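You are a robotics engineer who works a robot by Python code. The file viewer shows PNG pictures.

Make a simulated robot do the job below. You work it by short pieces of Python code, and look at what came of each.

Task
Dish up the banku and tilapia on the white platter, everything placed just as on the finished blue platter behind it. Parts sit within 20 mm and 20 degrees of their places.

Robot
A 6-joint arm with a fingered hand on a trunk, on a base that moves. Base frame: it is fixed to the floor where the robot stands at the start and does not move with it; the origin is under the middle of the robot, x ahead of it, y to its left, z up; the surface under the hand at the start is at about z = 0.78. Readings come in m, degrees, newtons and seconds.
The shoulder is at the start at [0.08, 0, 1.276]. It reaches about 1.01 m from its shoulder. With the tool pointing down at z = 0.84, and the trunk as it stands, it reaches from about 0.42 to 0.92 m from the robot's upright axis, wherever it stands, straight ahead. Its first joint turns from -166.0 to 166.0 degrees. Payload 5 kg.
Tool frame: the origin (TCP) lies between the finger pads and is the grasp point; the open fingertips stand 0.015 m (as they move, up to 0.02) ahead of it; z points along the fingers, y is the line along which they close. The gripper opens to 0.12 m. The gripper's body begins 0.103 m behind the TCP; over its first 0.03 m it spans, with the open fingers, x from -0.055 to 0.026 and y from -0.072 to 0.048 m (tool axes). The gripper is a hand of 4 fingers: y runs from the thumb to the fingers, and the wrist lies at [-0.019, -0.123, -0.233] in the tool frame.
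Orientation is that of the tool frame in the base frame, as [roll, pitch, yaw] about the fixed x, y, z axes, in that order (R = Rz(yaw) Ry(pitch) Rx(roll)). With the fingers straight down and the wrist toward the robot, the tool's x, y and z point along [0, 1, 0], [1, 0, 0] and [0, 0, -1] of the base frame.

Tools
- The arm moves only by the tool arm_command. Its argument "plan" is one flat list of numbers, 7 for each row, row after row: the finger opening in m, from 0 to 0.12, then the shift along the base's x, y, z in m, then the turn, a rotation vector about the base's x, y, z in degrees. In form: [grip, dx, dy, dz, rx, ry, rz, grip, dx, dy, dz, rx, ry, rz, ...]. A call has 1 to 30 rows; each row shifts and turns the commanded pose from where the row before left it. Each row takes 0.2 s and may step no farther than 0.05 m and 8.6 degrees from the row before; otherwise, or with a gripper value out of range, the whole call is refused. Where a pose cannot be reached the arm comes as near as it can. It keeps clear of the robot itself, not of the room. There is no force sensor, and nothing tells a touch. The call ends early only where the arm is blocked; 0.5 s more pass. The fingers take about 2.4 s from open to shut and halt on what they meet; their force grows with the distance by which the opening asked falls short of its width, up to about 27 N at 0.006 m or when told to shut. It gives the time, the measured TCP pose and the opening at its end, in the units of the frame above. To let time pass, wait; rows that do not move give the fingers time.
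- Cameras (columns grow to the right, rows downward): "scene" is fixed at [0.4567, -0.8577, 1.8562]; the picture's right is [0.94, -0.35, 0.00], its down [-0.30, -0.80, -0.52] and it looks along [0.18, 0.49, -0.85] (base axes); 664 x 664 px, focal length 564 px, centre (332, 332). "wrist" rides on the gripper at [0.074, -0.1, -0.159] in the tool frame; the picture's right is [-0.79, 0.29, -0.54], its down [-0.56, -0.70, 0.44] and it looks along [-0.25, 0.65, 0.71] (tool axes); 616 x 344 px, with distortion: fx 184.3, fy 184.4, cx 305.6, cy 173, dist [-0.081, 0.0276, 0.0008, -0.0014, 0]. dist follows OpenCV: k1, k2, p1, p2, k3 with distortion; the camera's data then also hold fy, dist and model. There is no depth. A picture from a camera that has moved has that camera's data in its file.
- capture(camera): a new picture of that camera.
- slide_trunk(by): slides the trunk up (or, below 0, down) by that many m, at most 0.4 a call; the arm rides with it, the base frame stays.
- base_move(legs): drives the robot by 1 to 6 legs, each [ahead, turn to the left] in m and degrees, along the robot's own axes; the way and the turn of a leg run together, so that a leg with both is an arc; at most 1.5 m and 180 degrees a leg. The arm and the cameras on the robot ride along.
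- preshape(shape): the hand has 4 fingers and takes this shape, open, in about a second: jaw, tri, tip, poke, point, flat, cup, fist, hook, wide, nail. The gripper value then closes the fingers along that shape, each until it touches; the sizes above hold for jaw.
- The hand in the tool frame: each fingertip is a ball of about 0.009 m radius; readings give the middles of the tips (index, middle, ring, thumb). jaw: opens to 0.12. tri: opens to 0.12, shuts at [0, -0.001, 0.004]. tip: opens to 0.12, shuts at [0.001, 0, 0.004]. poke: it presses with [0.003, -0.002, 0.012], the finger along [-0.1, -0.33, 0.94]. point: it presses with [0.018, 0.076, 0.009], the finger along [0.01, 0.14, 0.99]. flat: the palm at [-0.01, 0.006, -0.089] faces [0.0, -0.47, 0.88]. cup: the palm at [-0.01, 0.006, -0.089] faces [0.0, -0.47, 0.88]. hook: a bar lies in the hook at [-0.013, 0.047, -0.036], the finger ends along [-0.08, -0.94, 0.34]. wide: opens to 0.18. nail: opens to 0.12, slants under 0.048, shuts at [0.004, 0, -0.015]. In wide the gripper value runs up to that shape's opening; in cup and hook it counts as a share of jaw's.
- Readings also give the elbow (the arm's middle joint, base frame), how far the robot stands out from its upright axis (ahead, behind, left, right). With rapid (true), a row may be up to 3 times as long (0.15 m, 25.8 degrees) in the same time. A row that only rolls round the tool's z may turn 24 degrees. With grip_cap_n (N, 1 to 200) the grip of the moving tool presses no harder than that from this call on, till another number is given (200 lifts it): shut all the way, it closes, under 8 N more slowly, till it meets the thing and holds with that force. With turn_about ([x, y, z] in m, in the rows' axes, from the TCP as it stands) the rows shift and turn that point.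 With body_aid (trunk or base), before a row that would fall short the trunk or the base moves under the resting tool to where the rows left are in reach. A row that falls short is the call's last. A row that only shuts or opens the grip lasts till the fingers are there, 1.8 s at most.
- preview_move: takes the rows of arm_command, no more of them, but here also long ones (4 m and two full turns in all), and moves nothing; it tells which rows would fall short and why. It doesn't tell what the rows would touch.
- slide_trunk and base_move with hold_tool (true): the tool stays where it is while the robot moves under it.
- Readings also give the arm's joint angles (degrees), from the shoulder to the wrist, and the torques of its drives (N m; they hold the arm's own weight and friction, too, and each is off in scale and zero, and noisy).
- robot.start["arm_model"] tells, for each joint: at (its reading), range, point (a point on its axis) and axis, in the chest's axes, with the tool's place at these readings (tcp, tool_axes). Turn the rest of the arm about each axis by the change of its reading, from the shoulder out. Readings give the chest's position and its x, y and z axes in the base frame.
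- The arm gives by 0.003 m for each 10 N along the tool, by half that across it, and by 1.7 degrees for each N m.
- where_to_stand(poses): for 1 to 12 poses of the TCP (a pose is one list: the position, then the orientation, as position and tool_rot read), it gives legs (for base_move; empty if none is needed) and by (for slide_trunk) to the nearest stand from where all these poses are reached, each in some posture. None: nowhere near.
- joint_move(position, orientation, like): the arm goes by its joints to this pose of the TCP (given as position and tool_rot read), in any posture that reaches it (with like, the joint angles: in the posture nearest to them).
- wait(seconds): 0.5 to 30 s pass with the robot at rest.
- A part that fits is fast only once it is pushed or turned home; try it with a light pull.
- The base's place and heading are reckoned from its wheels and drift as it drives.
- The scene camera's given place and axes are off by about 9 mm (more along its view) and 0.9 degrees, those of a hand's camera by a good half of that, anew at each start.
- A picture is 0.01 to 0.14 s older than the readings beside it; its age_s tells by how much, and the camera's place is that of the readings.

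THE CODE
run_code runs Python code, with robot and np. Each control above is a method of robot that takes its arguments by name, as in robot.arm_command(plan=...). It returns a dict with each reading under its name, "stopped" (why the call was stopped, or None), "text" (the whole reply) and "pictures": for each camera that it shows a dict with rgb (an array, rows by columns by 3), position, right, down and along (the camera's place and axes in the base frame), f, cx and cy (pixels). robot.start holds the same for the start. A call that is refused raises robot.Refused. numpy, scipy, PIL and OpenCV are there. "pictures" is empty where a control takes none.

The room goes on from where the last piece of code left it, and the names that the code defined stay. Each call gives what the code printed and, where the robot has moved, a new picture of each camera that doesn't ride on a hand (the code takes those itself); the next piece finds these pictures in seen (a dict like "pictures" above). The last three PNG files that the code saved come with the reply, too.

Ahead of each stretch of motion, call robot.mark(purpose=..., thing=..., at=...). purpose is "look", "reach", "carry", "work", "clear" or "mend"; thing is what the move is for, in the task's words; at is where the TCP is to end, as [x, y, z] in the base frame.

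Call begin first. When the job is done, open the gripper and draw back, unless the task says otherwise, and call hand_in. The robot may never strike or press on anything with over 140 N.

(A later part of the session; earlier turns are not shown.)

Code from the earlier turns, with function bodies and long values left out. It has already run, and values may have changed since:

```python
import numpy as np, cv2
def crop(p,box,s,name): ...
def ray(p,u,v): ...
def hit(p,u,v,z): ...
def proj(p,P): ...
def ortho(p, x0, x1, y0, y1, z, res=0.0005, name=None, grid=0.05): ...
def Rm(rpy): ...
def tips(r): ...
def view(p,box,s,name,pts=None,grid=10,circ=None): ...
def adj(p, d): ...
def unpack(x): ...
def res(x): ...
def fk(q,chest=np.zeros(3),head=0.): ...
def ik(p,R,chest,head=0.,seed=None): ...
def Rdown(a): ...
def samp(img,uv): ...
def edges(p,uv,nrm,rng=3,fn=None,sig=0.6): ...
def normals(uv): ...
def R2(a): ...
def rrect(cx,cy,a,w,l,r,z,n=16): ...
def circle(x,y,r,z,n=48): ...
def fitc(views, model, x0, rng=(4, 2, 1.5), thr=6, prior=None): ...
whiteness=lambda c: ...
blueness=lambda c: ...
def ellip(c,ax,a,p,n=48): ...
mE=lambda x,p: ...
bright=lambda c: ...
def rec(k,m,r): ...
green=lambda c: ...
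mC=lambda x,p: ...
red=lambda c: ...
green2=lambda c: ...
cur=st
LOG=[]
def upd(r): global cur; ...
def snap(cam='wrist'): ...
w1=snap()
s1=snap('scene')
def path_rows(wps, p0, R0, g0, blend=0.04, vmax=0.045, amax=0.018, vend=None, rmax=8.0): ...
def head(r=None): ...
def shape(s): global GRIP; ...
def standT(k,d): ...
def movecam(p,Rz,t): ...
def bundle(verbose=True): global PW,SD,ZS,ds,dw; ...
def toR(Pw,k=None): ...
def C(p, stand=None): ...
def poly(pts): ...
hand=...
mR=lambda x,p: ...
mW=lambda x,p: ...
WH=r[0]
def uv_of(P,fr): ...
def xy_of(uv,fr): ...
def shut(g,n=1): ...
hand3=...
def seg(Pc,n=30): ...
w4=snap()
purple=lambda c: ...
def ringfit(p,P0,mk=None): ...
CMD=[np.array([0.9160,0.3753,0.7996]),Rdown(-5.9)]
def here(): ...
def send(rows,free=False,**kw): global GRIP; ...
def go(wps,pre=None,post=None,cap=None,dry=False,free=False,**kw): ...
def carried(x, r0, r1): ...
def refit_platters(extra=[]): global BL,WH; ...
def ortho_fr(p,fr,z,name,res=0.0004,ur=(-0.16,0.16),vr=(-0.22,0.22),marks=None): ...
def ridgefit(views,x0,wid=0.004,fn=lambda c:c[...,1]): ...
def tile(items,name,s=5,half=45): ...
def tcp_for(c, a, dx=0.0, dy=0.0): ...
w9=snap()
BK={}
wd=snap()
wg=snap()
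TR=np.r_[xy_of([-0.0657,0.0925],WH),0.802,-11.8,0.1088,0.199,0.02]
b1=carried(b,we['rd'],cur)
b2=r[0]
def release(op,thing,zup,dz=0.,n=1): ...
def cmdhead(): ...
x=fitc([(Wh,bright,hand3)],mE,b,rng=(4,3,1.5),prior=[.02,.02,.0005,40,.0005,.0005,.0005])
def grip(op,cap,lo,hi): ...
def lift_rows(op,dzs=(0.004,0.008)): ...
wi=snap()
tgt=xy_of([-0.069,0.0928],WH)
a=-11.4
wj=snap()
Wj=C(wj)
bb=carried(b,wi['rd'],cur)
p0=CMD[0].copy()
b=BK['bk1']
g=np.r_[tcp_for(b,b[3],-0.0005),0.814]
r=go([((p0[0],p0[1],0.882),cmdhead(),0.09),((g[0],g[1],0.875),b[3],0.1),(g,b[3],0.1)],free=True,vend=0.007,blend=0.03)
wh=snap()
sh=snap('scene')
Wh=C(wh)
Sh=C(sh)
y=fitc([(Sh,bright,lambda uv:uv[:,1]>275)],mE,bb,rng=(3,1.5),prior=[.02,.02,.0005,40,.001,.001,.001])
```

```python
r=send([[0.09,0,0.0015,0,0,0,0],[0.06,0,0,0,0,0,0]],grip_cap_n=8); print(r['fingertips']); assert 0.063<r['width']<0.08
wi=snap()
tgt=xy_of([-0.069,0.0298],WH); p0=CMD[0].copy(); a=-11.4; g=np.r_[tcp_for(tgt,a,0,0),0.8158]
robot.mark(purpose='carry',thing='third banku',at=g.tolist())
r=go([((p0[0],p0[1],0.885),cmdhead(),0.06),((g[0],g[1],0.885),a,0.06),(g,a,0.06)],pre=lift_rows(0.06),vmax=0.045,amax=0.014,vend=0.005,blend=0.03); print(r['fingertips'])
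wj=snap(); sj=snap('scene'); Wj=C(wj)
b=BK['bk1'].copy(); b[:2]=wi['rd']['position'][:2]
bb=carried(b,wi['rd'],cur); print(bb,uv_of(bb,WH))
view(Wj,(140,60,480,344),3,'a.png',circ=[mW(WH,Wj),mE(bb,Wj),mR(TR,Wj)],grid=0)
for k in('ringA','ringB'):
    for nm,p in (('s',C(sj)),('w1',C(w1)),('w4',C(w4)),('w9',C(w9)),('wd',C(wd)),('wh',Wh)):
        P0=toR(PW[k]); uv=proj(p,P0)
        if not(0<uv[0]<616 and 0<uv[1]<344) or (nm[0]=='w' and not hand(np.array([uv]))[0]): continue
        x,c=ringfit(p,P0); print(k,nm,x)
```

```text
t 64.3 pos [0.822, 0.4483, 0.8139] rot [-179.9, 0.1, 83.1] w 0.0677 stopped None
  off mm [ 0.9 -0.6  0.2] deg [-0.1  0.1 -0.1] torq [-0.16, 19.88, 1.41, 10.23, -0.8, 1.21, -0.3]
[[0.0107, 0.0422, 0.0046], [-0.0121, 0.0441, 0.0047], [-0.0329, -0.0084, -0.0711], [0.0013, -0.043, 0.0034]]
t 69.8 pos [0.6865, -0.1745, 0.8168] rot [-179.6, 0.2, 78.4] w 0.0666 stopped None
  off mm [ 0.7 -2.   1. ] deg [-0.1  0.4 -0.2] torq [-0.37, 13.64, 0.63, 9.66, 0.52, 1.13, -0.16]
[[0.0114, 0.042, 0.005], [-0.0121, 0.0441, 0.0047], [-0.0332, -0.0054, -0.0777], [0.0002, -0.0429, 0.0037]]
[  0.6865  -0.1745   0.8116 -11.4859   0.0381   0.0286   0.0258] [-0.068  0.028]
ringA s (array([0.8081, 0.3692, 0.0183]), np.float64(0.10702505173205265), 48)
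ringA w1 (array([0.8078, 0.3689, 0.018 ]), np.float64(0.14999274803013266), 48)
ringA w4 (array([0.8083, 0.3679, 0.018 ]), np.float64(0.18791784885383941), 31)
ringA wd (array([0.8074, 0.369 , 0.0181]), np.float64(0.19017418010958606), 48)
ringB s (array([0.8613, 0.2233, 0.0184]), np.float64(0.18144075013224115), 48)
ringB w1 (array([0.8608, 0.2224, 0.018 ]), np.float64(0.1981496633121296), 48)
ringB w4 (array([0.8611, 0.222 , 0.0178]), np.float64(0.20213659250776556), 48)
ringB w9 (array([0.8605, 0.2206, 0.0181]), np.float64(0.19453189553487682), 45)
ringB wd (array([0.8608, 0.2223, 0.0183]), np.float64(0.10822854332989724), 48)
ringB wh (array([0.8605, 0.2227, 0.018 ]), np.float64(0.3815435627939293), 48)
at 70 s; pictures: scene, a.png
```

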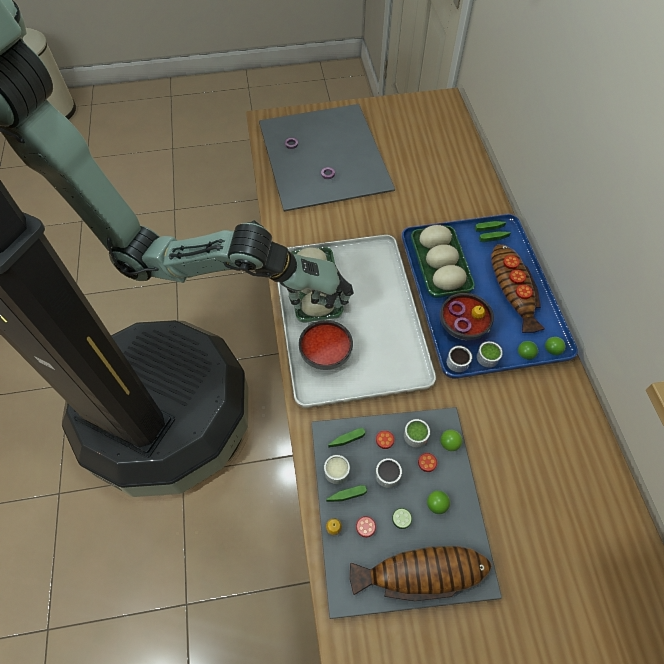

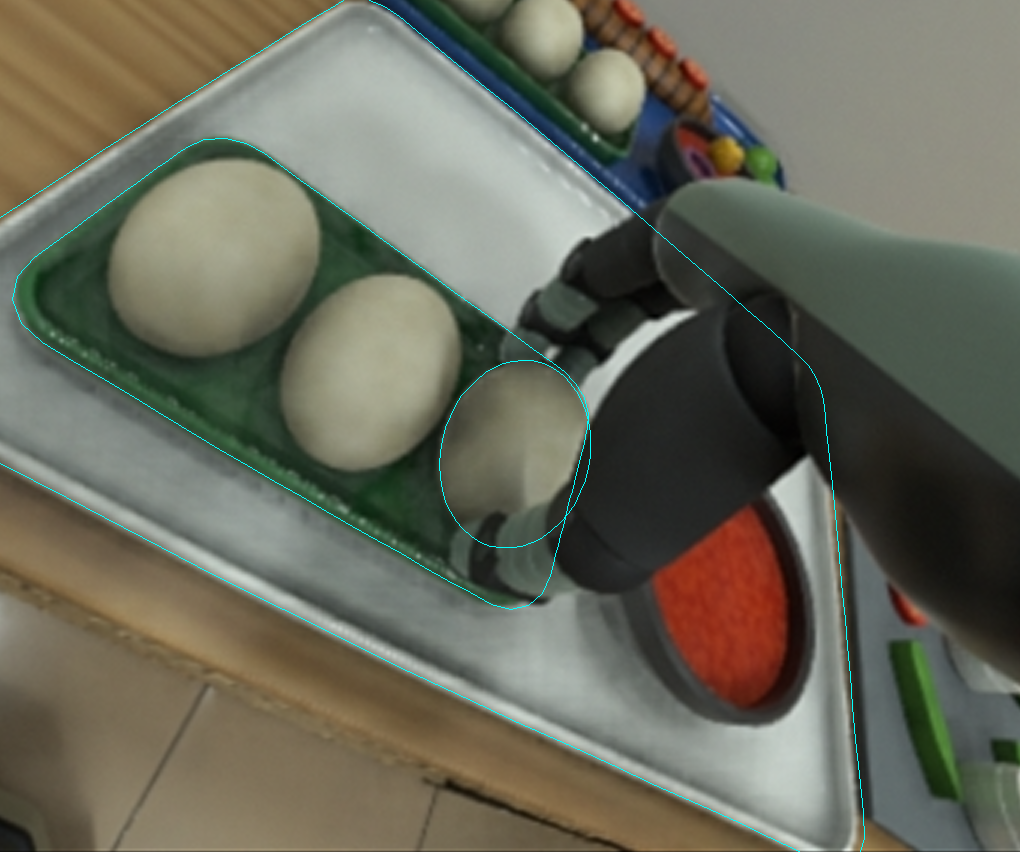

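```python
release(0.086,'third banku',0.87)
p0=CMD[0].copy(); rB=np.array([0.8608,0.222]); a=10
robot.mark(purpose='reach',thing='first onion ring',at=[rB[0],rB[1],0.80])
r=go([((p0[0],p0[1],0.882),cmdhead(),0.09),((rB[0],rB[1],0.875),a,0.1)],free=True,blend=0.03)
shape('nail')
r=go([((rB[0],rB[1],0.822),a,0.046)],free=True,vmax=0.01,post=shut(0.046)); print(r['fingertips'],tips(r))
wk=snap(); sk=snap('scene'); Wk=C(wk); Sk=C(sk)
print(ringfit(Wk,np.r_[rB,0.7943],hand3))
view(Wk,(230,130,400,300),6,'a.png',proj(Wk,tips(cur)),circ=[proj(Wk,circle(*rB,0.018,0.7943))],grid=0)
view(Sk,(270,100,380,200),9,'b.png',proj(Sk,tips(cur)),grid=0)
```

```text
t 71.5 pos [0.6843, -0.1739, 0.8176] rot [-179.7, 0.2, 78.6] w 0.0882 stopped None
  off mm [-1.5 -1.4  1.8] deg [-0.1  0.3 -0. ] torq [-0.34, 14.5, 0.0, 10.18, 0.58, 1.92, -0.15]
t 74.7 pos [0.8621, 0.2214, 0.8763] rot [-179.8, 0.2, 100.3] w 0.0995 stopped None
  off mm [ 1.3 -0.6  1.3] deg [-0.2  0.2  0.3] torq [0.73, 17.37, 1.09, 10.52, 0.13, 1.61, -0.33]
t 75.6 pos [0.8608, 0.2221, 0.8766] rot [-179.9, 0.2, 100.2] w 0.1162 stopped None
[[-0.0003, 0.0672, 0.0041], [-0.0121, -0.0043, -0.0538], [-0.0334, -0.0076, -0.0651], [0.0007, -0.0707, 0.0026]]
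t 77.5 pos [0.8605, 0.2204, 0.8215] rot [-179.8, 0.2, 100.3] w 0.0499 stopped None
  off mm [-0.3 -1.6 -0.5] deg [-0.2  0.2  0.3] torq [-0.11, 17.88, 1.48, 10.68, 0.04, 1.53, -0.16]
[[0.0021, 0.033, -0.0144], [-0.0122, -0.0044, -0.0559], [-0.0338, -0.0081, -0.0653], [0.0014, -0.0343, -0.0148]] [[0.8926 0.2284 0.8358]
 [0.8585 0.2078 0.8775]
 [0.8588 0.186  0.8869]
 [0.8265 0.2157 0.8364]]
((array([0.86  , 0.2217, 0.018 ]), np.float64(0.21687831026643994), 31), array([301.636 , 213.7067]))
at 78 s; pictures: scene, a.png, b.png
```

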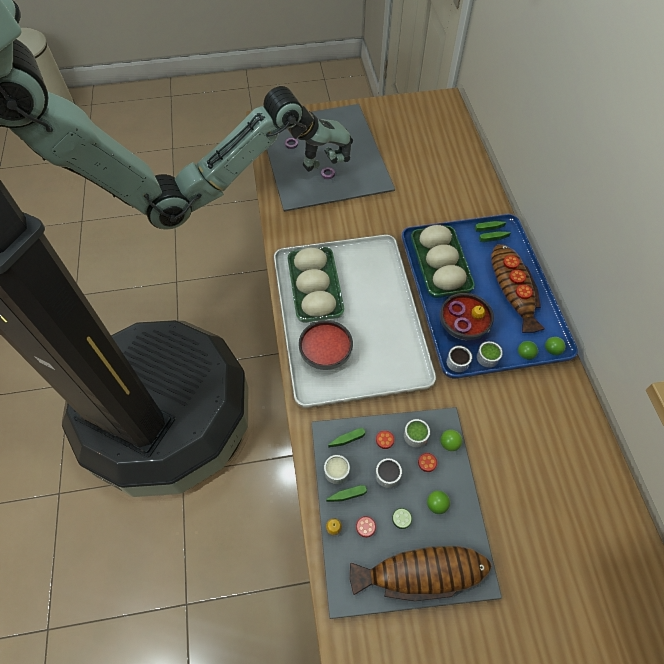

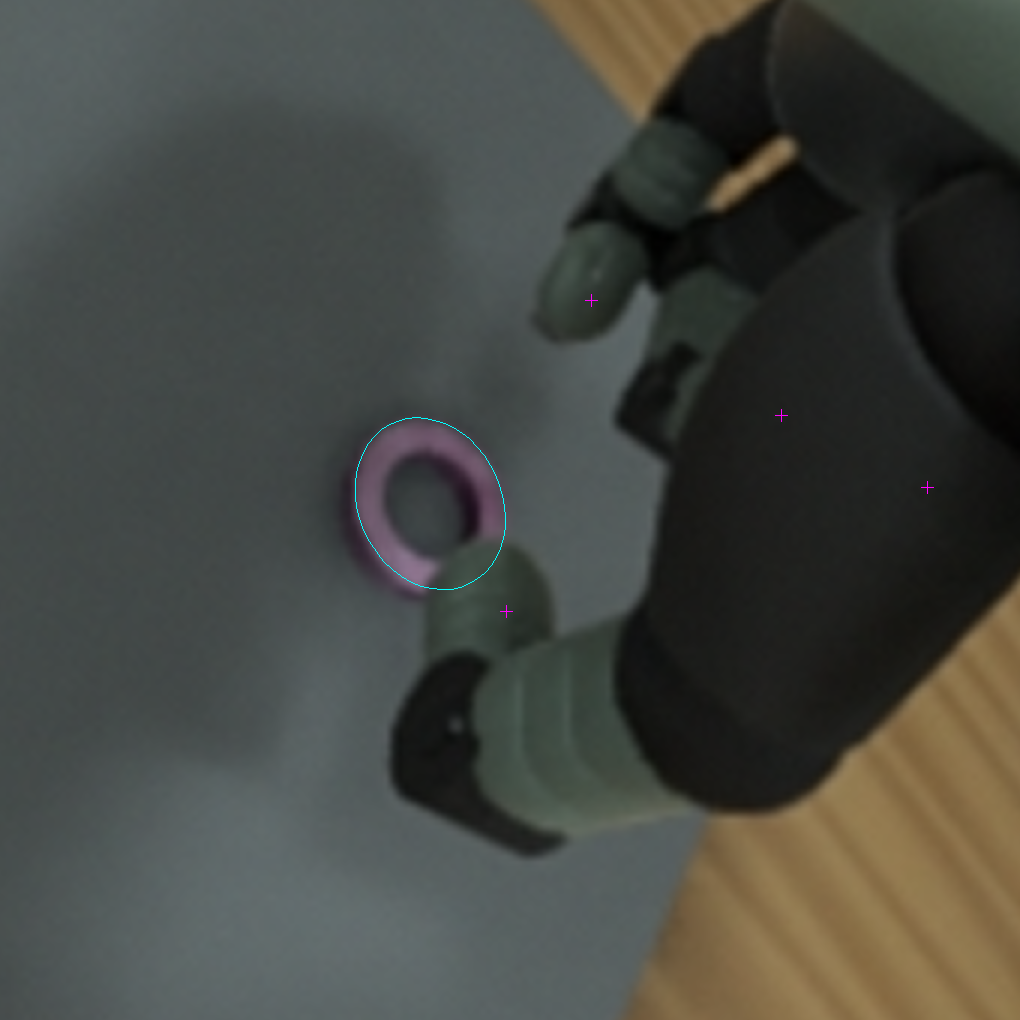

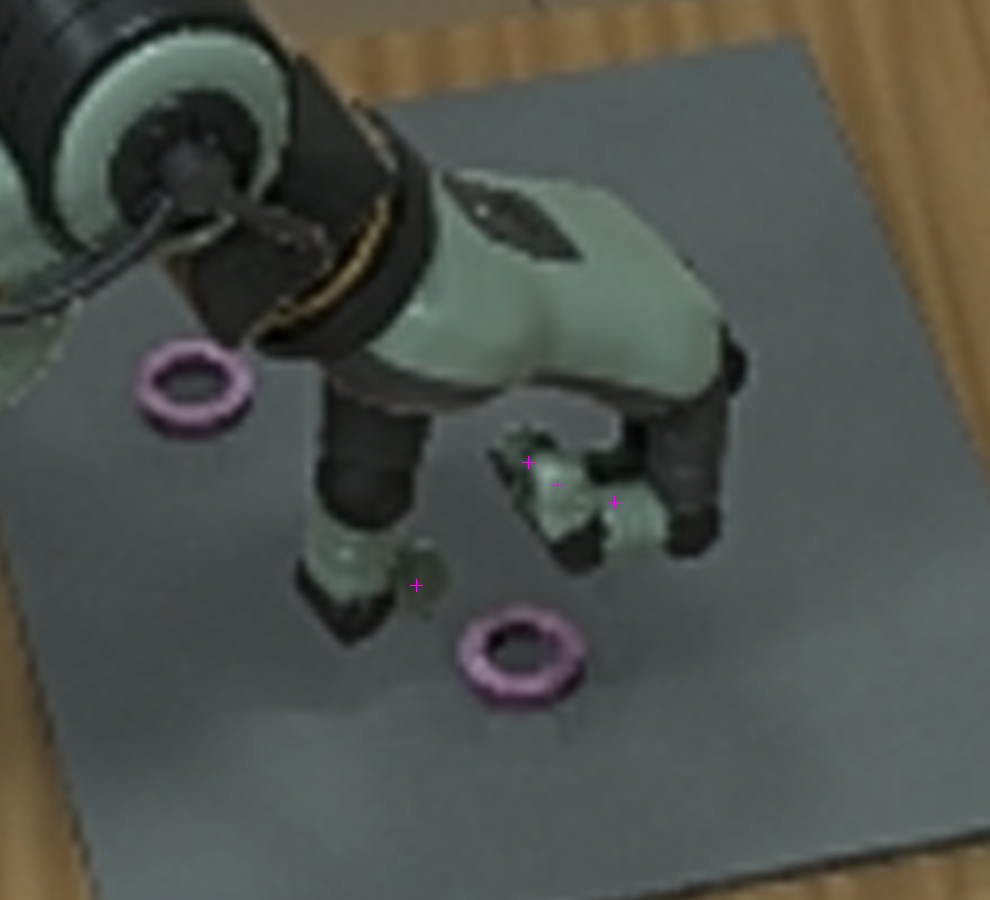

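```python
rB=np.array([0.8601,0.2218]); g=np.r_[tcp_for(rB,a,0.002,-0.0005),0.7800]
robot.mark(purpose='reach',thing='first onion ring',at=g.tolist())
r=go([(g,a,0.046)],vmax=0.015,amax=0.008,vend=0.003); print(r['fingertips'],tips(r)[[0,3]])
wk=snap(); sk=snap('scene'); Wk=C(wk); Sk=C(sk)
view(Wk,(250,140,380,290),6,'a.png',proj(Wk,tips(cur)[[0,3]]),circ=[proj(Wk,circle(*rB,0.018,0.7943))],grid=0)
view(Sk,(280,120,370,200),10,'b.png',proj(Sk,tips(cur)[[0,3]]),grid=0)
```

```text
t 79.1 pos [0.8603, 0.2186, 0.7826] rot [179.9, 0.1, 100.2] w 0.0457 stopped None
  off mm [-0.6 -1.3  2.6] deg [-0.1 -0.1  0.2] torq [-0.4, 15.31, 0.83, 10.19, 0.06, 1.17, -0.27]
[[0.0031, 0.0322, -0.0152], [-0.0117, -0.0037, -0.055], [-0.0338, -0.0081, -0.0653], [0.0028, -0.033, -0.0172]] [[0.8914 0.2274 0.7979]
 [0.8273 0.2155 0.7997]]
at 79 s; pictures: scene, a.png, b.png
```

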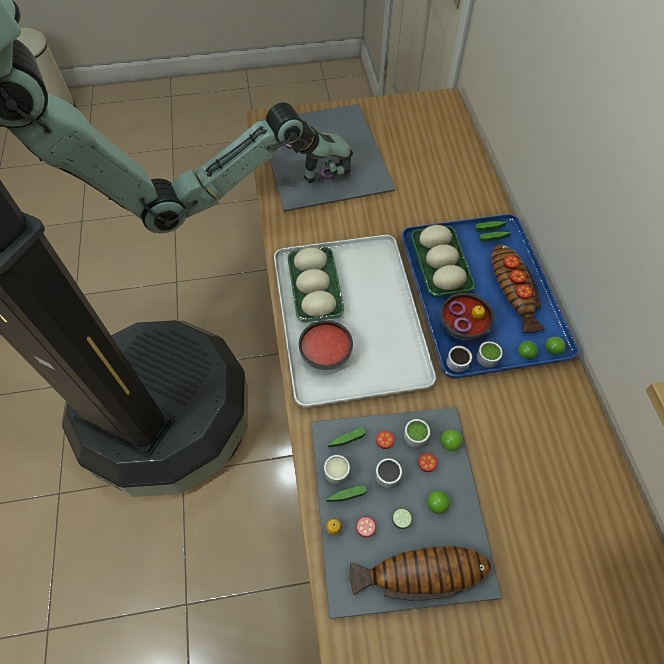

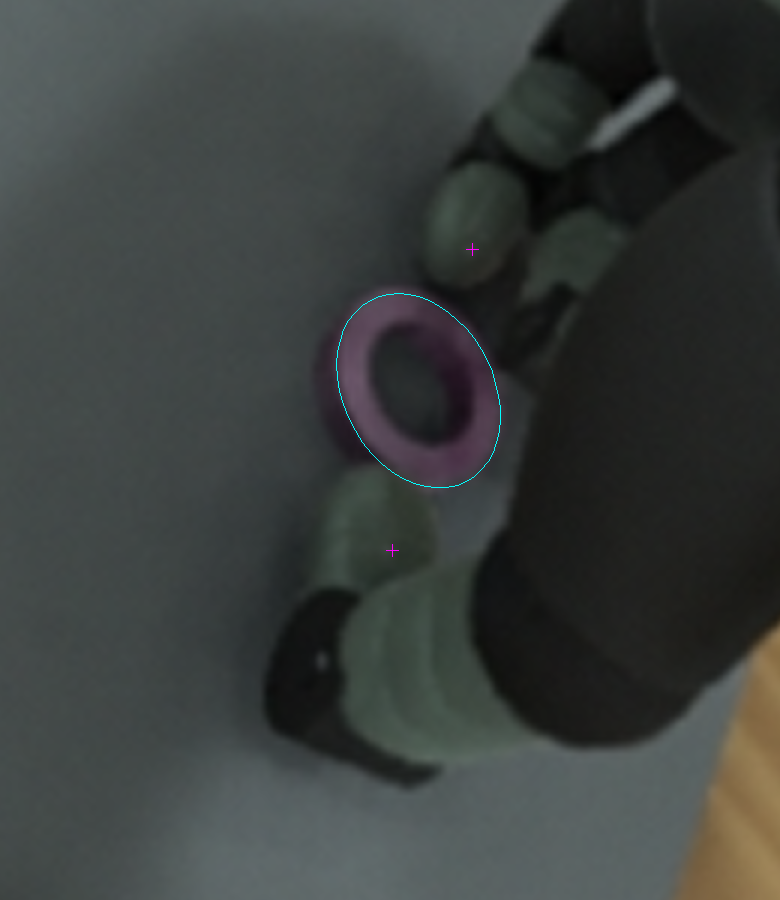

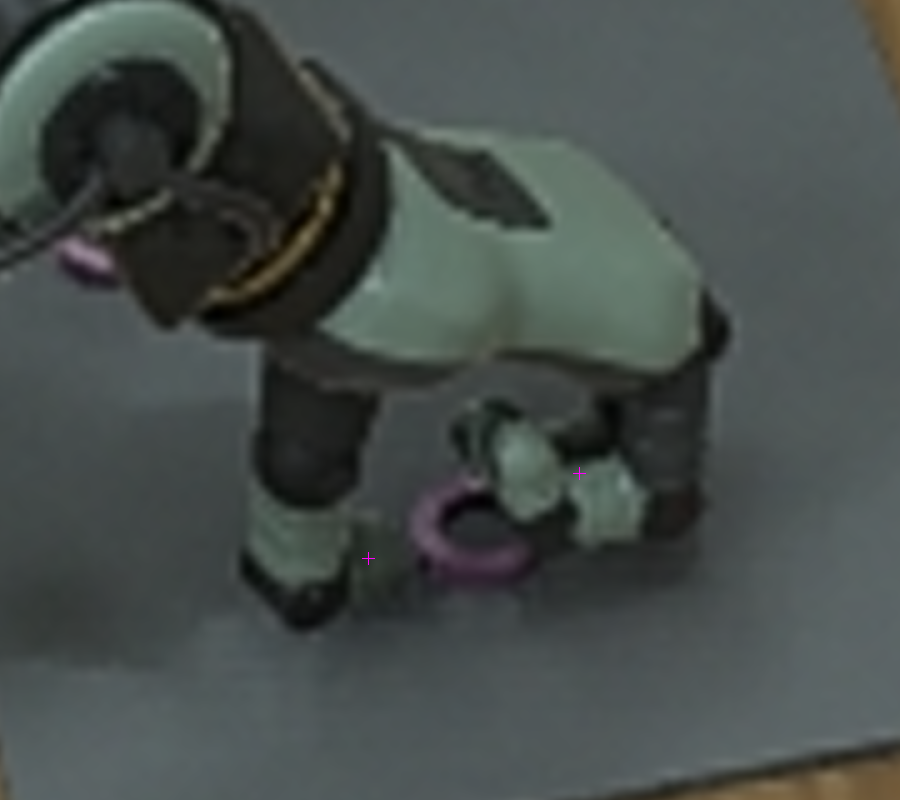

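```python
r=send(shut(0.0),grip_cap_n=5); print(r['fingertips'],tips(r)[[0,3]])
wl=snap(); Wl=C(wl); tl=tips(cur)[[0,3]]
assert 0.025<r['width']<0.042
robot.mark(purpose='carry',thing='first onion ring',at=[0.655,-0.262,0.815])
r=send([[0,0,0,0.008,0,0,0]]*4); print(r['fingertips'])
wm=snap(); sm=snap('scene'); Wm=C(wm); Sm=C(sm)
view(Wl,(250,140,380,290),5,'a.png',proj(Wl,tl),circ=[proj(Wl,circle(*rB,0.018,0.7943))],grid=0)
rr=carried([*rB,0.7943,0],wl['rd'],cur)
view(Wm,(250,140,380,290),5,'b.png',proj(Wm,tips(cur)[[0,3]]),circ=[proj(Wm,circle(*rr[:2],0.018,rr[2]))],grid=0)
view(Sm,(280,110,370,190),10,'c.png',proj(Sm,tips(cur)[[0,3]]),circ=[proj(Sm,circle(*rr[:2],0.018,rr[2]))],grid=0)
```

```text
t 80.6 pos [0.8595, 0.2203, 0.7813] rot [179.8, 0.1, 100.1] w 0.0309 stopped None
  off mm [-1.4  0.4  1.3] deg [-0.1 -0.2  0.1] torq [-0.34, 14.15, 0.09, 10.23, -0.09, 0.7, -0.34]
[[0.0039, 0.0239, -0.0146], [-0.0118, -0.0039, -0.0621], [-0.0327, -0.0079, -0.0714], [0.0027, -0.0262, -0.0162]] [[0.8823 0.2283 0.796 ]
 [0.8332 0.2184 0.7974]]
t 81.8 pos [0.8612, 0.2192, 0.8117] rot [180.0, 0.2, 100.1] w 0.0294 stopped None
  off mm [ 0.3 -0.7 -0.3] deg [-0.2 -0.   0.1] torq [0.44, 18.75, 1.01, 10.41, 0.09, 1.47, -0.3]
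[[0.0039, 0.0239, -0.0146], [-0.0116, -0.0039, -0.0637], [-0.0337, -0.0066, -0.0729], [0.0027, -0.0262, -0.0162]]
at 82 s; pictures: scene, a.png, b.png, c.png
```

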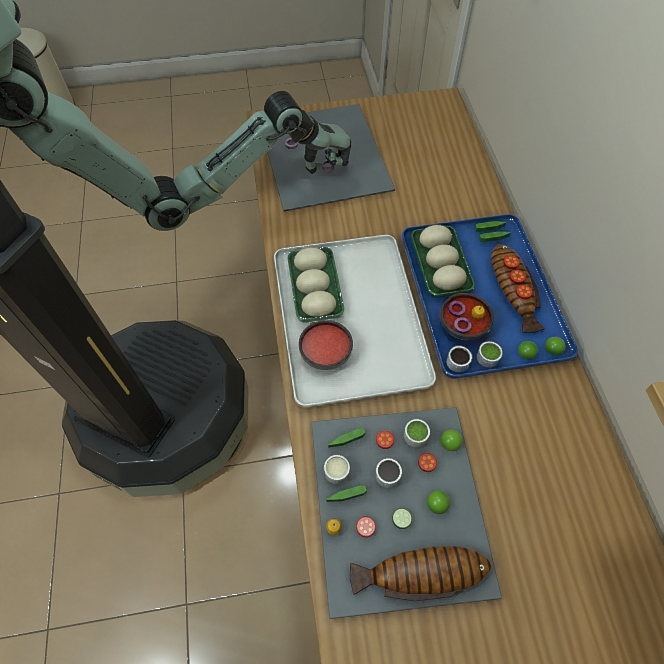

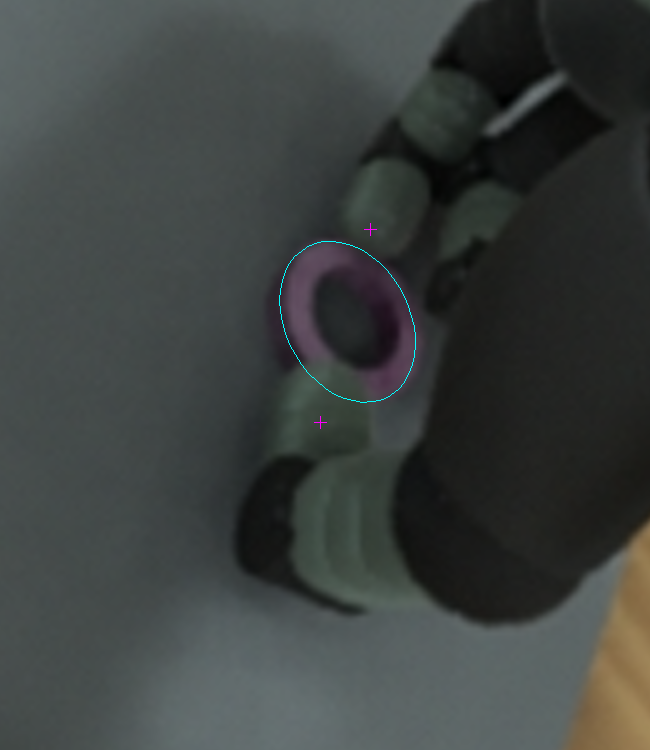

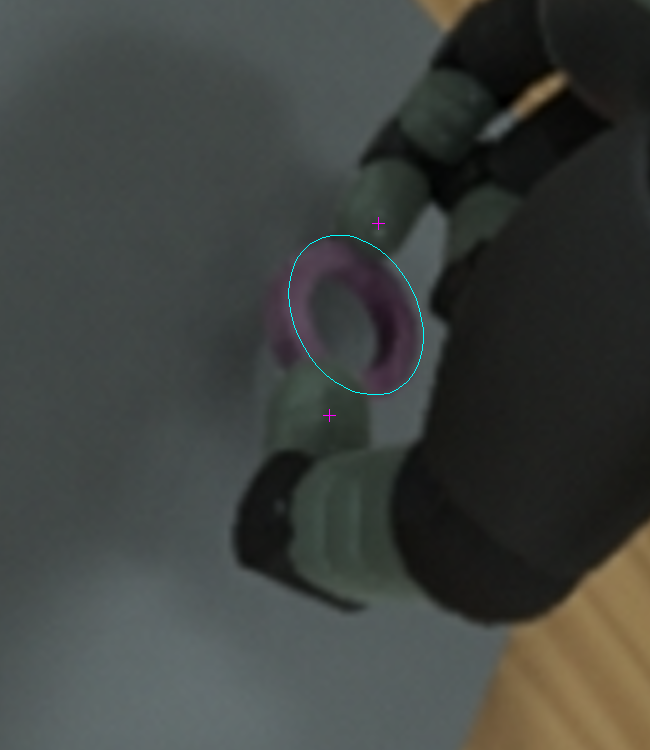

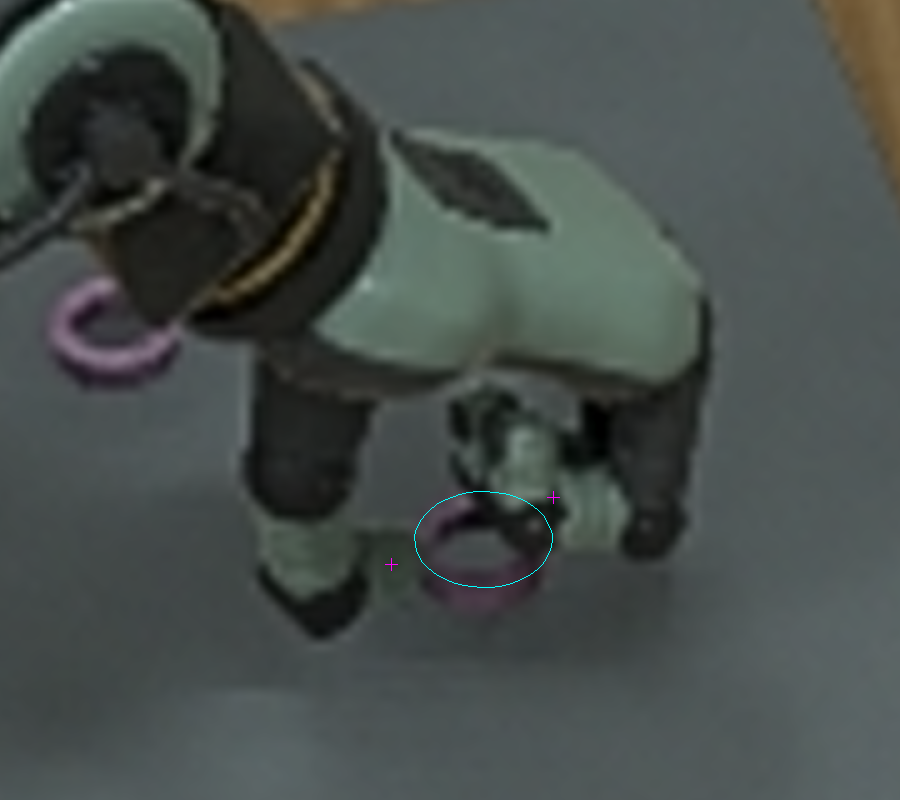

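```python
def in_tool(p,uv,xt,rd):
    o,d=ray(p,*uv); R=Rm(rd['tool_rot']); o=R.T@(o-np.array(rd['position'])); d=R.T@d
    return o+d*(xt-o[0])/d[0]
for xt in(-0.008,-0.004,0.002): print(xt,in_tool(Sm,(312.0,173.2),xt,cur),in_tool(Sm,(328.2,170.8),-0.015,cur))
def tri(obs):
    A=np.zeros((3,3)); B=np.zeros(3)
    for p,uv in obs:
        o,d=ray(p,*uv); Mx=np.eye(3)-np.outer(d,d); A+=Mx; B+=Mx@o
    return np.linalg.solve(A,B)
for uv in ((297.5,252.5),(305.5,241),(322,261)):
    print(uv,[in_tool(Wm,uv,xt,cur).round(4).tolist() for xt in(0.013,0.002,-0.008)])
# bowl on the platter
c=xy_of([-0.067,-0.086],WH)
Vb=[(C(wg),hand3),(C(LOG[-12]) if LOG[-12]['cam']=='wrist' else C(wj),hand3),(C(wj),hand3)]
outer=lambda x,p:proj(p,circle(x[0],x[1],x[3],x[2]))
tile([(p,[mC([*c,0.824,0.0575],p),mC([*c,0.812,0.0515],p)]) for p in (C(wg),C(wj),Sm)],'a.png',4.5,50)
```

```text
-0.008 [-0.008  -0.0524 -0.0123] [-0.015  -0.0079 -0.0048]
-0.004 [-0.004  -0.0503 -0.0082] [-0.015  -0.0079 -0.0048]
0.002 [ 0.002  -0.0471 -0.0019] [-0.015  -0.0079 -0.0048]
(297.5, 252.5) [[0.013, -0.0616, -0.0207], [0.002, -0.0535, 0.002], [-0.008, -0.0462, 0.0226]]
(305.5, 241) [[0.013, -0.0528, -0.028], [0.002, -0.0433, -0.0066], [-0.008, -0.0346, 0.0129]]
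(322, 261) [[0.013, -0.0723, -0.0582], [0.002, -0.0659, -0.0416], [-0.008, -0.0602, -0.0266]]
at 82 s; pictures: a.png
```

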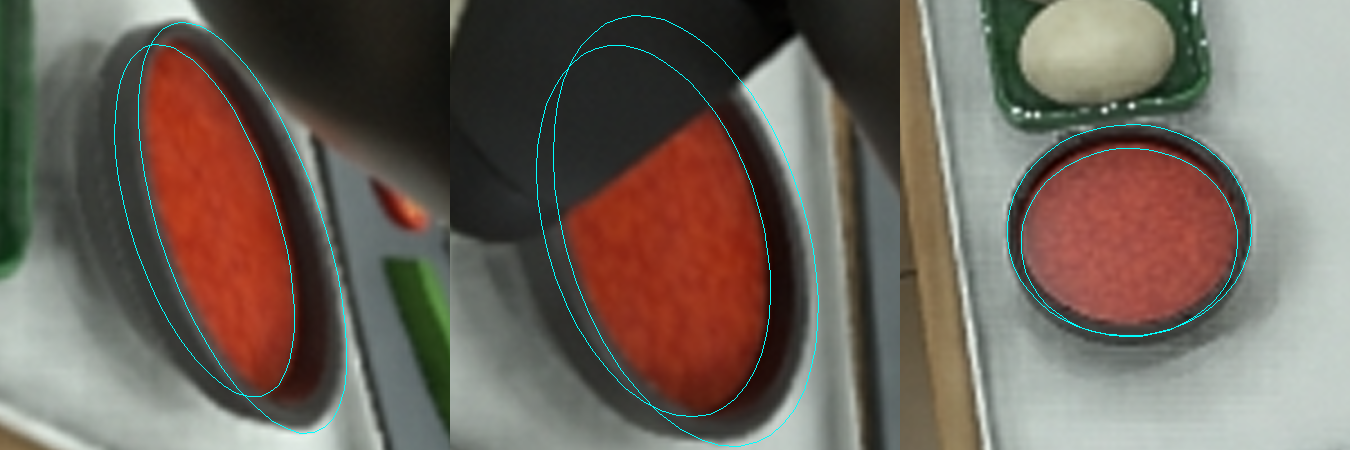

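```python
tgt=xy_of([-0.082,-0.062],WH); p0=CMD[0].copy(); a=21; g=np.r_[tcp_for(tgt,a,0.003,-0.001),0.8155]
robot.mark(purpose='carry',thing='first onion ring',at=g.tolist())
r=go([((p0[0],p0[1],0.862),cmdhead(),0),((g[0],g[1],0.858),a,0),(g,a,0)],vmax=0.04,amax=0.012,vend=0.004,blend=0.03); print(r['fingertips'],r['joint angles'])
wn=snap(); sn=snap('scene'); Wn=C(wn); Sn=C(sn)
view(Wn,(220,120,420,320),5,'a.png',circ=[mC([*c,0.824,0.0575],Wn),mC([*tgt,0.82,0.018],Wn)],grid=0)
view(Sn,(270,280,380,390),8,'b.png',proj(Sn,tips(cur)[[0,3]]),circ=[mC([*tgt,0.828,0.018],Sn)],grid=0)
```

```text
t 86.5 pos [0.6571, -0.2625, 0.8164] rot [-179.9, 0.2, 110.8] w 0.0283 stopped None
  off mm [ 0.  -0.1  0.9] deg [-0.2  0.  -0.2] torq [-0.45, 18.95, 1.25, 10.2, 0.99, 0.7, -0.32]
[[0.0045, 0.023, -0.014], [-0.0116, -0.0039, -0.0637], [-0.0337, -0.0066, -0.0729], [0.0032, -0.0257, -0.016]] [100.1, 27.1, 0.0, 89.6, 37.2, -104.1, -64.5]
at 87 s; pictures: scene, a.png, b.png
```

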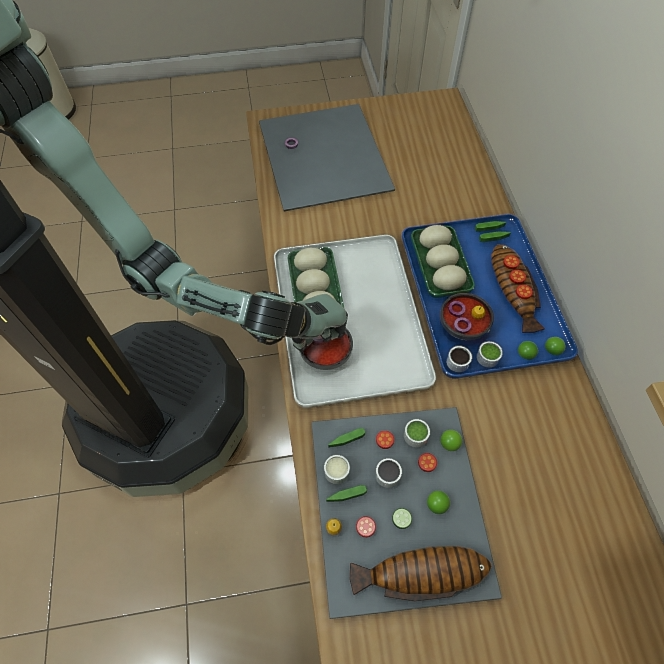

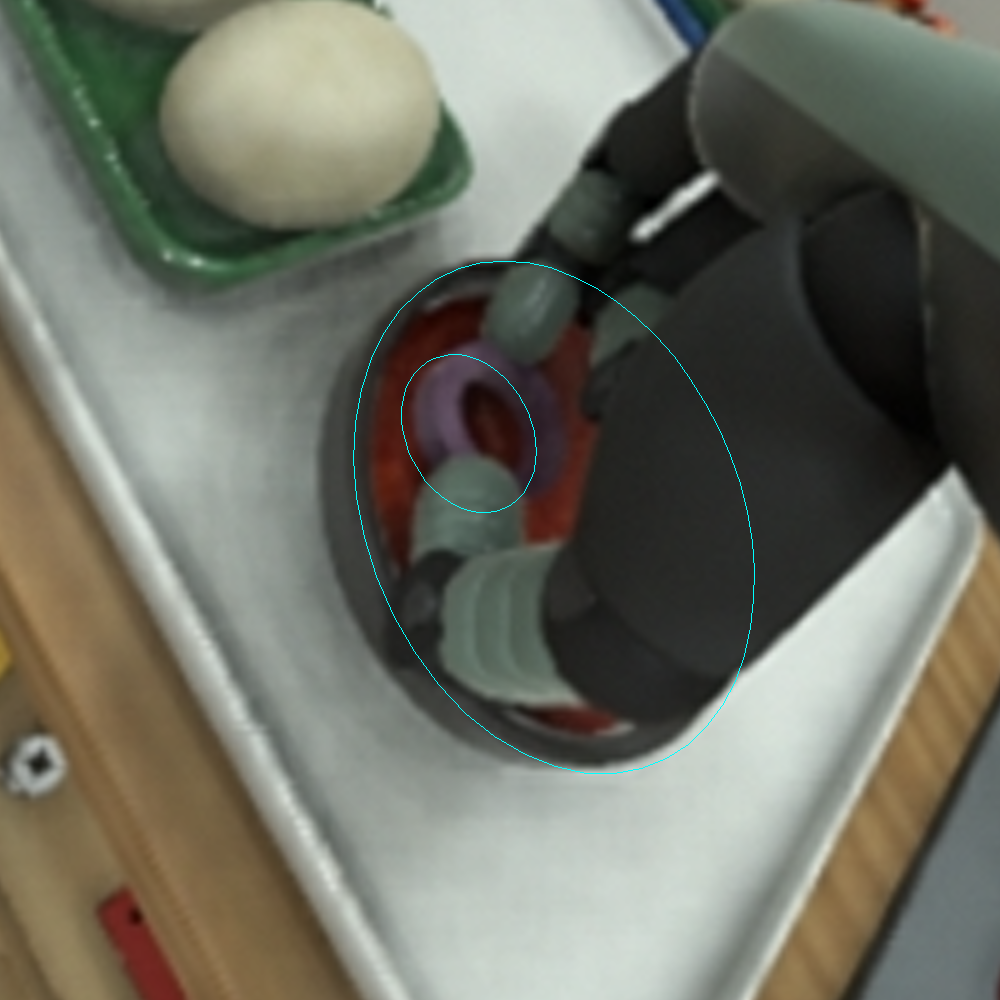

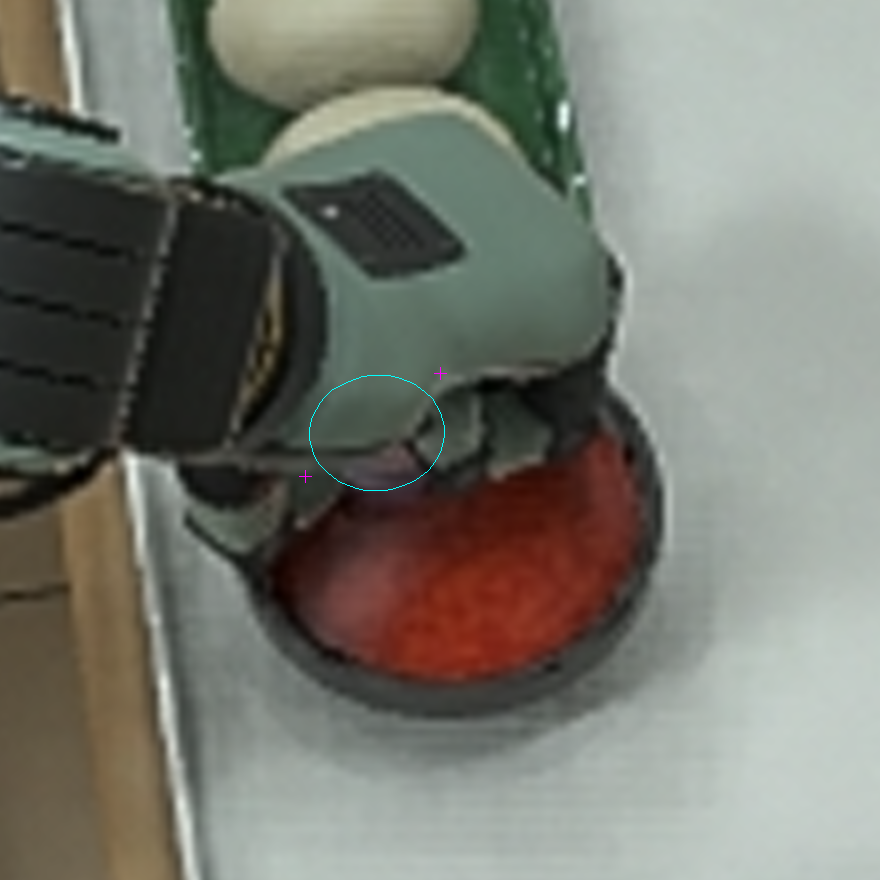

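```python
release(0.044,'first onion ring',0.86,dz=0.0)
wo=snap()
p0=CMD[0].copy(); rA=np.array([0.8078,0.3686]); a=0; g=np.r_[tcp_for(rA,a,0.003,-0.001),0.815]
robot.mark(purpose='reach',thing='second onion ring',at=[g[0],g[1],0.78])
r=go([((p0[0],p0[1],0.865),cmdhead(),0.044),((g[0],g[1],0.862),a,0.046),(g,a,0.046)],free=True,blend=0.03,vend=0.01); print(r['fingertips'])
wk=snap(); sk=snap('scene'); Wk=C(wk); Sk=C(sk)
x,_=ringfit(Wk,np.r_[rA,0.7943],hand3); print(x)
y,_=ringfit(Sk,np.r_[tgt,0.82]); print(y,uv_of(y[0],WH))
tile([(C(wo),[mC([*tgt,0.82,0.018],C(wo))]),(Sk,[mC([*tgt,0.82,0.018],Sk),mC([*c,0.824,0.0575],Sk)]),(Wk,[mC([*rA,0.7943,0.018],Wk)])],'a.png',5,42)
```

```text
t 88.1 pos [0.657, -0.2624, 0.8164] rot [-179.9, 0.3, 110.8] w 0.0438 stopped None
  off mm [-0.1  0.   0.9] deg [-0.3 -0.  -0.2] torq [0.25, 19.79, 0.26, 9.62, 1.05, 0.64, -0.25]
t 92.5 pos [0.8075, 0.3657, 0.8137] rot [179.8, 0.1, 90.2] w 0.0449 stopped None
  off mm [-1.3  0.1 -1.3] deg [-0.1 -0.2  0.2] torq [-0.28, 16.57, 1.15, 11.26, -0.61, 1.48, -0.31]
[[0.0028, 0.0318, -0.015], [-0.0133, -0.004, -0.0561], [-0.0326, -0.0084, -0.0646], [0.0023, -0.0326, -0.0166]]
(array([0.8063, 0.3667, 0.018 ]), np.float64(0.15626051322173118), 26)
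(array([ 0.6577, -0.261 ,  0.018 ]), np.float64(0.10180045931472718), 48) [-0.0793 -0.0624]
at 93 s; pictures: scene, a.png
```

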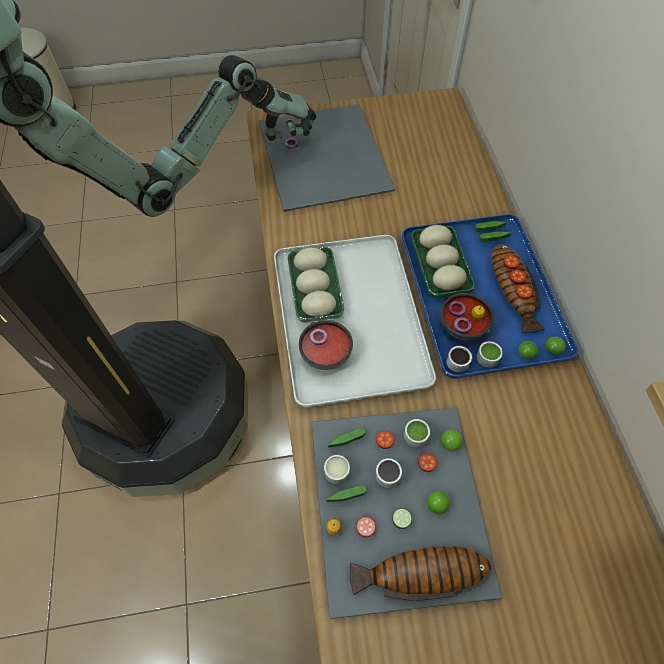

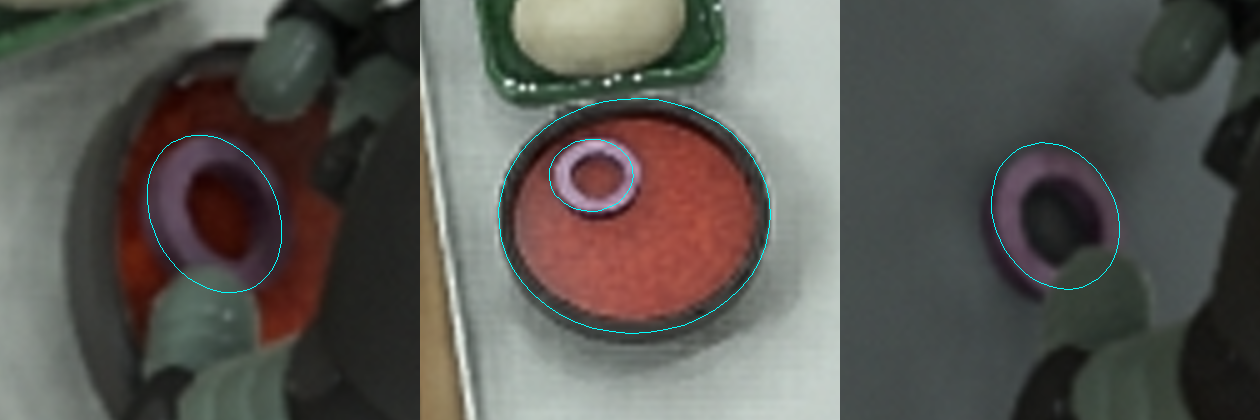

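```python
rA=np.array([0.8073,0.3676]); g=np.r_[tcp_for(rA,a,0.0032,-0.0008),0.7803]
robot.mark(purpose='reach',thing='second onion ring',at=g.tolist())
r=go([(g,a,0.046)],vmax=0.015,amax=0.008,vend=0.003,post=shut(0.046)+shut(0.0),cap=5); print(r['fingertips']); assert 0.025<r['width']<0.04
wl=snap()
tgt=xy_of([-0.083,-0.105],WH); p0=CMD[0].copy(); a2=-43; g=np.r_[tcp_for(tgt,a2,0.003,-0.001),0.8155]
robot.mark(purpose='carry',thing='second onion ring',at=g.tolist())
r=go([((p0[0],p0[1],0.862),cmdhead(),0),((g[0],g[1],0.86),a2,0),(g,a2,0)],pre=lift_rows(0,(0.008,0.008)),vmax=0.045,amax=0.014,vend=0.004,blend=0.03); print(r['fingertips'],r['joint angles'])
wn=snap(); sn=snap('scene'); Wn=C(wn); Sn=C(sn); Wl=C(wl)
tile([(Wl,[mC([*rA,0.7943,0.018],Wl)]),(Wn,[mC([*tgt,0.828,0.018],Wn)]),(Sn,[mC([*tgt,0.828,0.018],Sn)])],'a.png',4,55)
```

```text
t 94.7 pos [0.8094, 0.3647, 0.7829] rot [179.6, -0.1, 90.2] w 0.0361 stopped None
  off mm [1.3 0.3 2.6] deg [ 0.1 -0.4  0.2] torq [0.07, 12.99, 0.75, 9.59, -0.18, 0.52, -0.38]
[[0.0045, 0.0258, -0.0141], [-0.0133, -0.004, -0.0561], [-0.0326, -0.0084, -0.0646], [0.0031, -0.0267, -0.0159]]
t 100.4 pos [0.6444, -0.305, 0.8169] rot [179.9, 0.2, 47.1] w 0.0286 stopped None
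  off mm [-0.  -0.2  1.4] deg [-0.2  0.1  0.1] torq [-0.27, 16.39, 1.25, 10.81, 0.09, 1.53, -0.28]
[[0.0043, 0.0238, -0.0147], [-0.0117, -0.0032, -0.0669], [-0.0328, -0.0055, -0.0755], [0.0045, -0.0245, -0.0163]] [95.0, 17.1, 0.0, 105.5, 5.4, -85.8, -7.8]
at 100 s; pictures: scene, a.png
```

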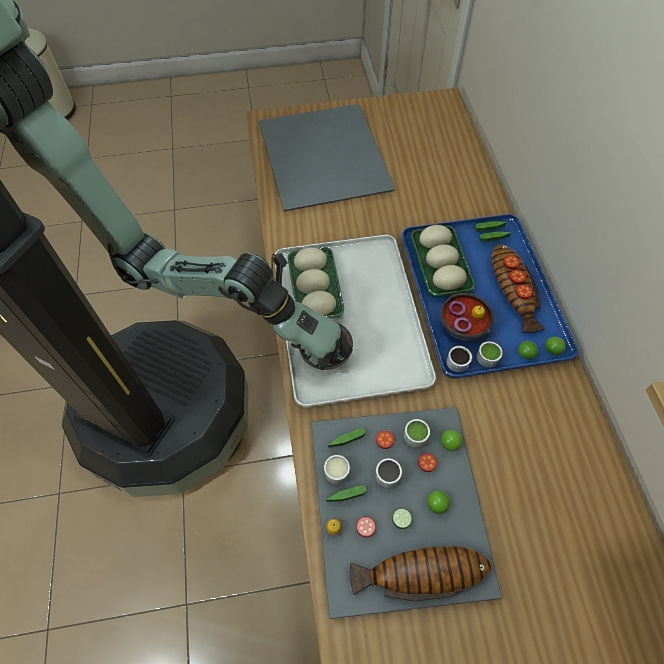

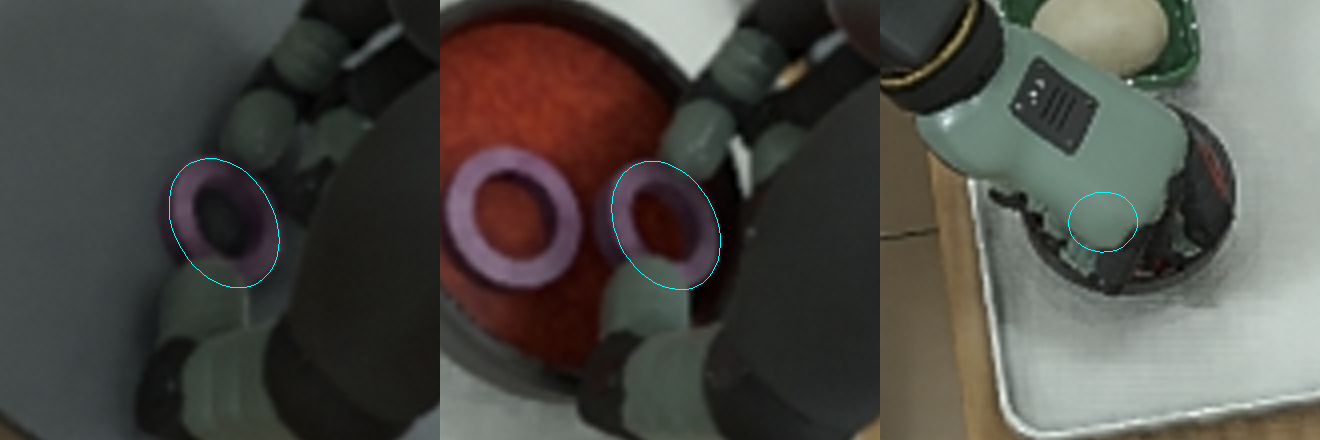

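```python
release(0.044,'second onion ring',0.90)
p0=CMD[0].copy()
r=go([((p0[0],p0[1],0.90),cmdhead(),0.046)],free=True); print(r['text'])
wq=snap(); sq=snap('scene'); Sq=C(sq); Wq=C(wq)
ortho(C(s1),0.48,0.92,-0.87,-0.40,0.797,0.0004,'a.png',0.05)
crop(wq,(0,0,616,344),2,'b.png')
```

```text
t 101.9 pos [0.6444, -0.305, 0.8173] rot [179.8, 0.2, 47.1] w 0.0441 stopped None
  off mm [-0.  -0.2  1.8] deg [-0.3 -0.   0.1] torq [0.01, 16.07, 0.6, 10.98, 0.09, 1.52, -0.29]
t 103.3 pos [0.6439, -0.3046, 0.901] rot [179.8, 0.2, 47.1] w 0.0451 stopped None
  off mm [-0.5  0.2  1. ] deg [-0.3 -0.   0.1] torq [-1.01, 17.5, 1.04, 9.01, 0.04, 1.36, -0.23]
t: 103.3
position: [0.6439, -0.3046, 0.901]
tool_rot: [179.8, 0.2, 47.1]
width: 0.0451
shape: nail
fingertips: [[0.0031, 0.0323, -0.0148], [-0.0122, -0.0032, -0.0558], [-0.0334, -0.0086, -0.0665], [0.0031, -0.0328, -0.0157]]
joint angles: [94.9, 23.6, 0.0, 112.1, 5.4, -98.7, -6.5]
joint torques: [-1.01, 17.5, 1.04, 9.01, 0.04, 1.36, -0.23]
elbow: [0.3778, -0.0255, 0.9184]
joints allow a turn about the tool's z of: [70.0, -70.0]
trunk travel left (down, up): [-0.555, 0.285]
robot x, y, heading: [0.1962, 0.0747, 42.9]
stands out: [0.296, 0.296, 0.338, 0.663]
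chest position: [0.1956, 0.0754, 1.2755]
chest axes: [[0.7303, 0.6831, 0.0001], [-0.6831, 0.7303, 0.0002], [0.0001, -0.0002, 1.0]]
at 103 s; pictures: scene, a.png, b.png
```

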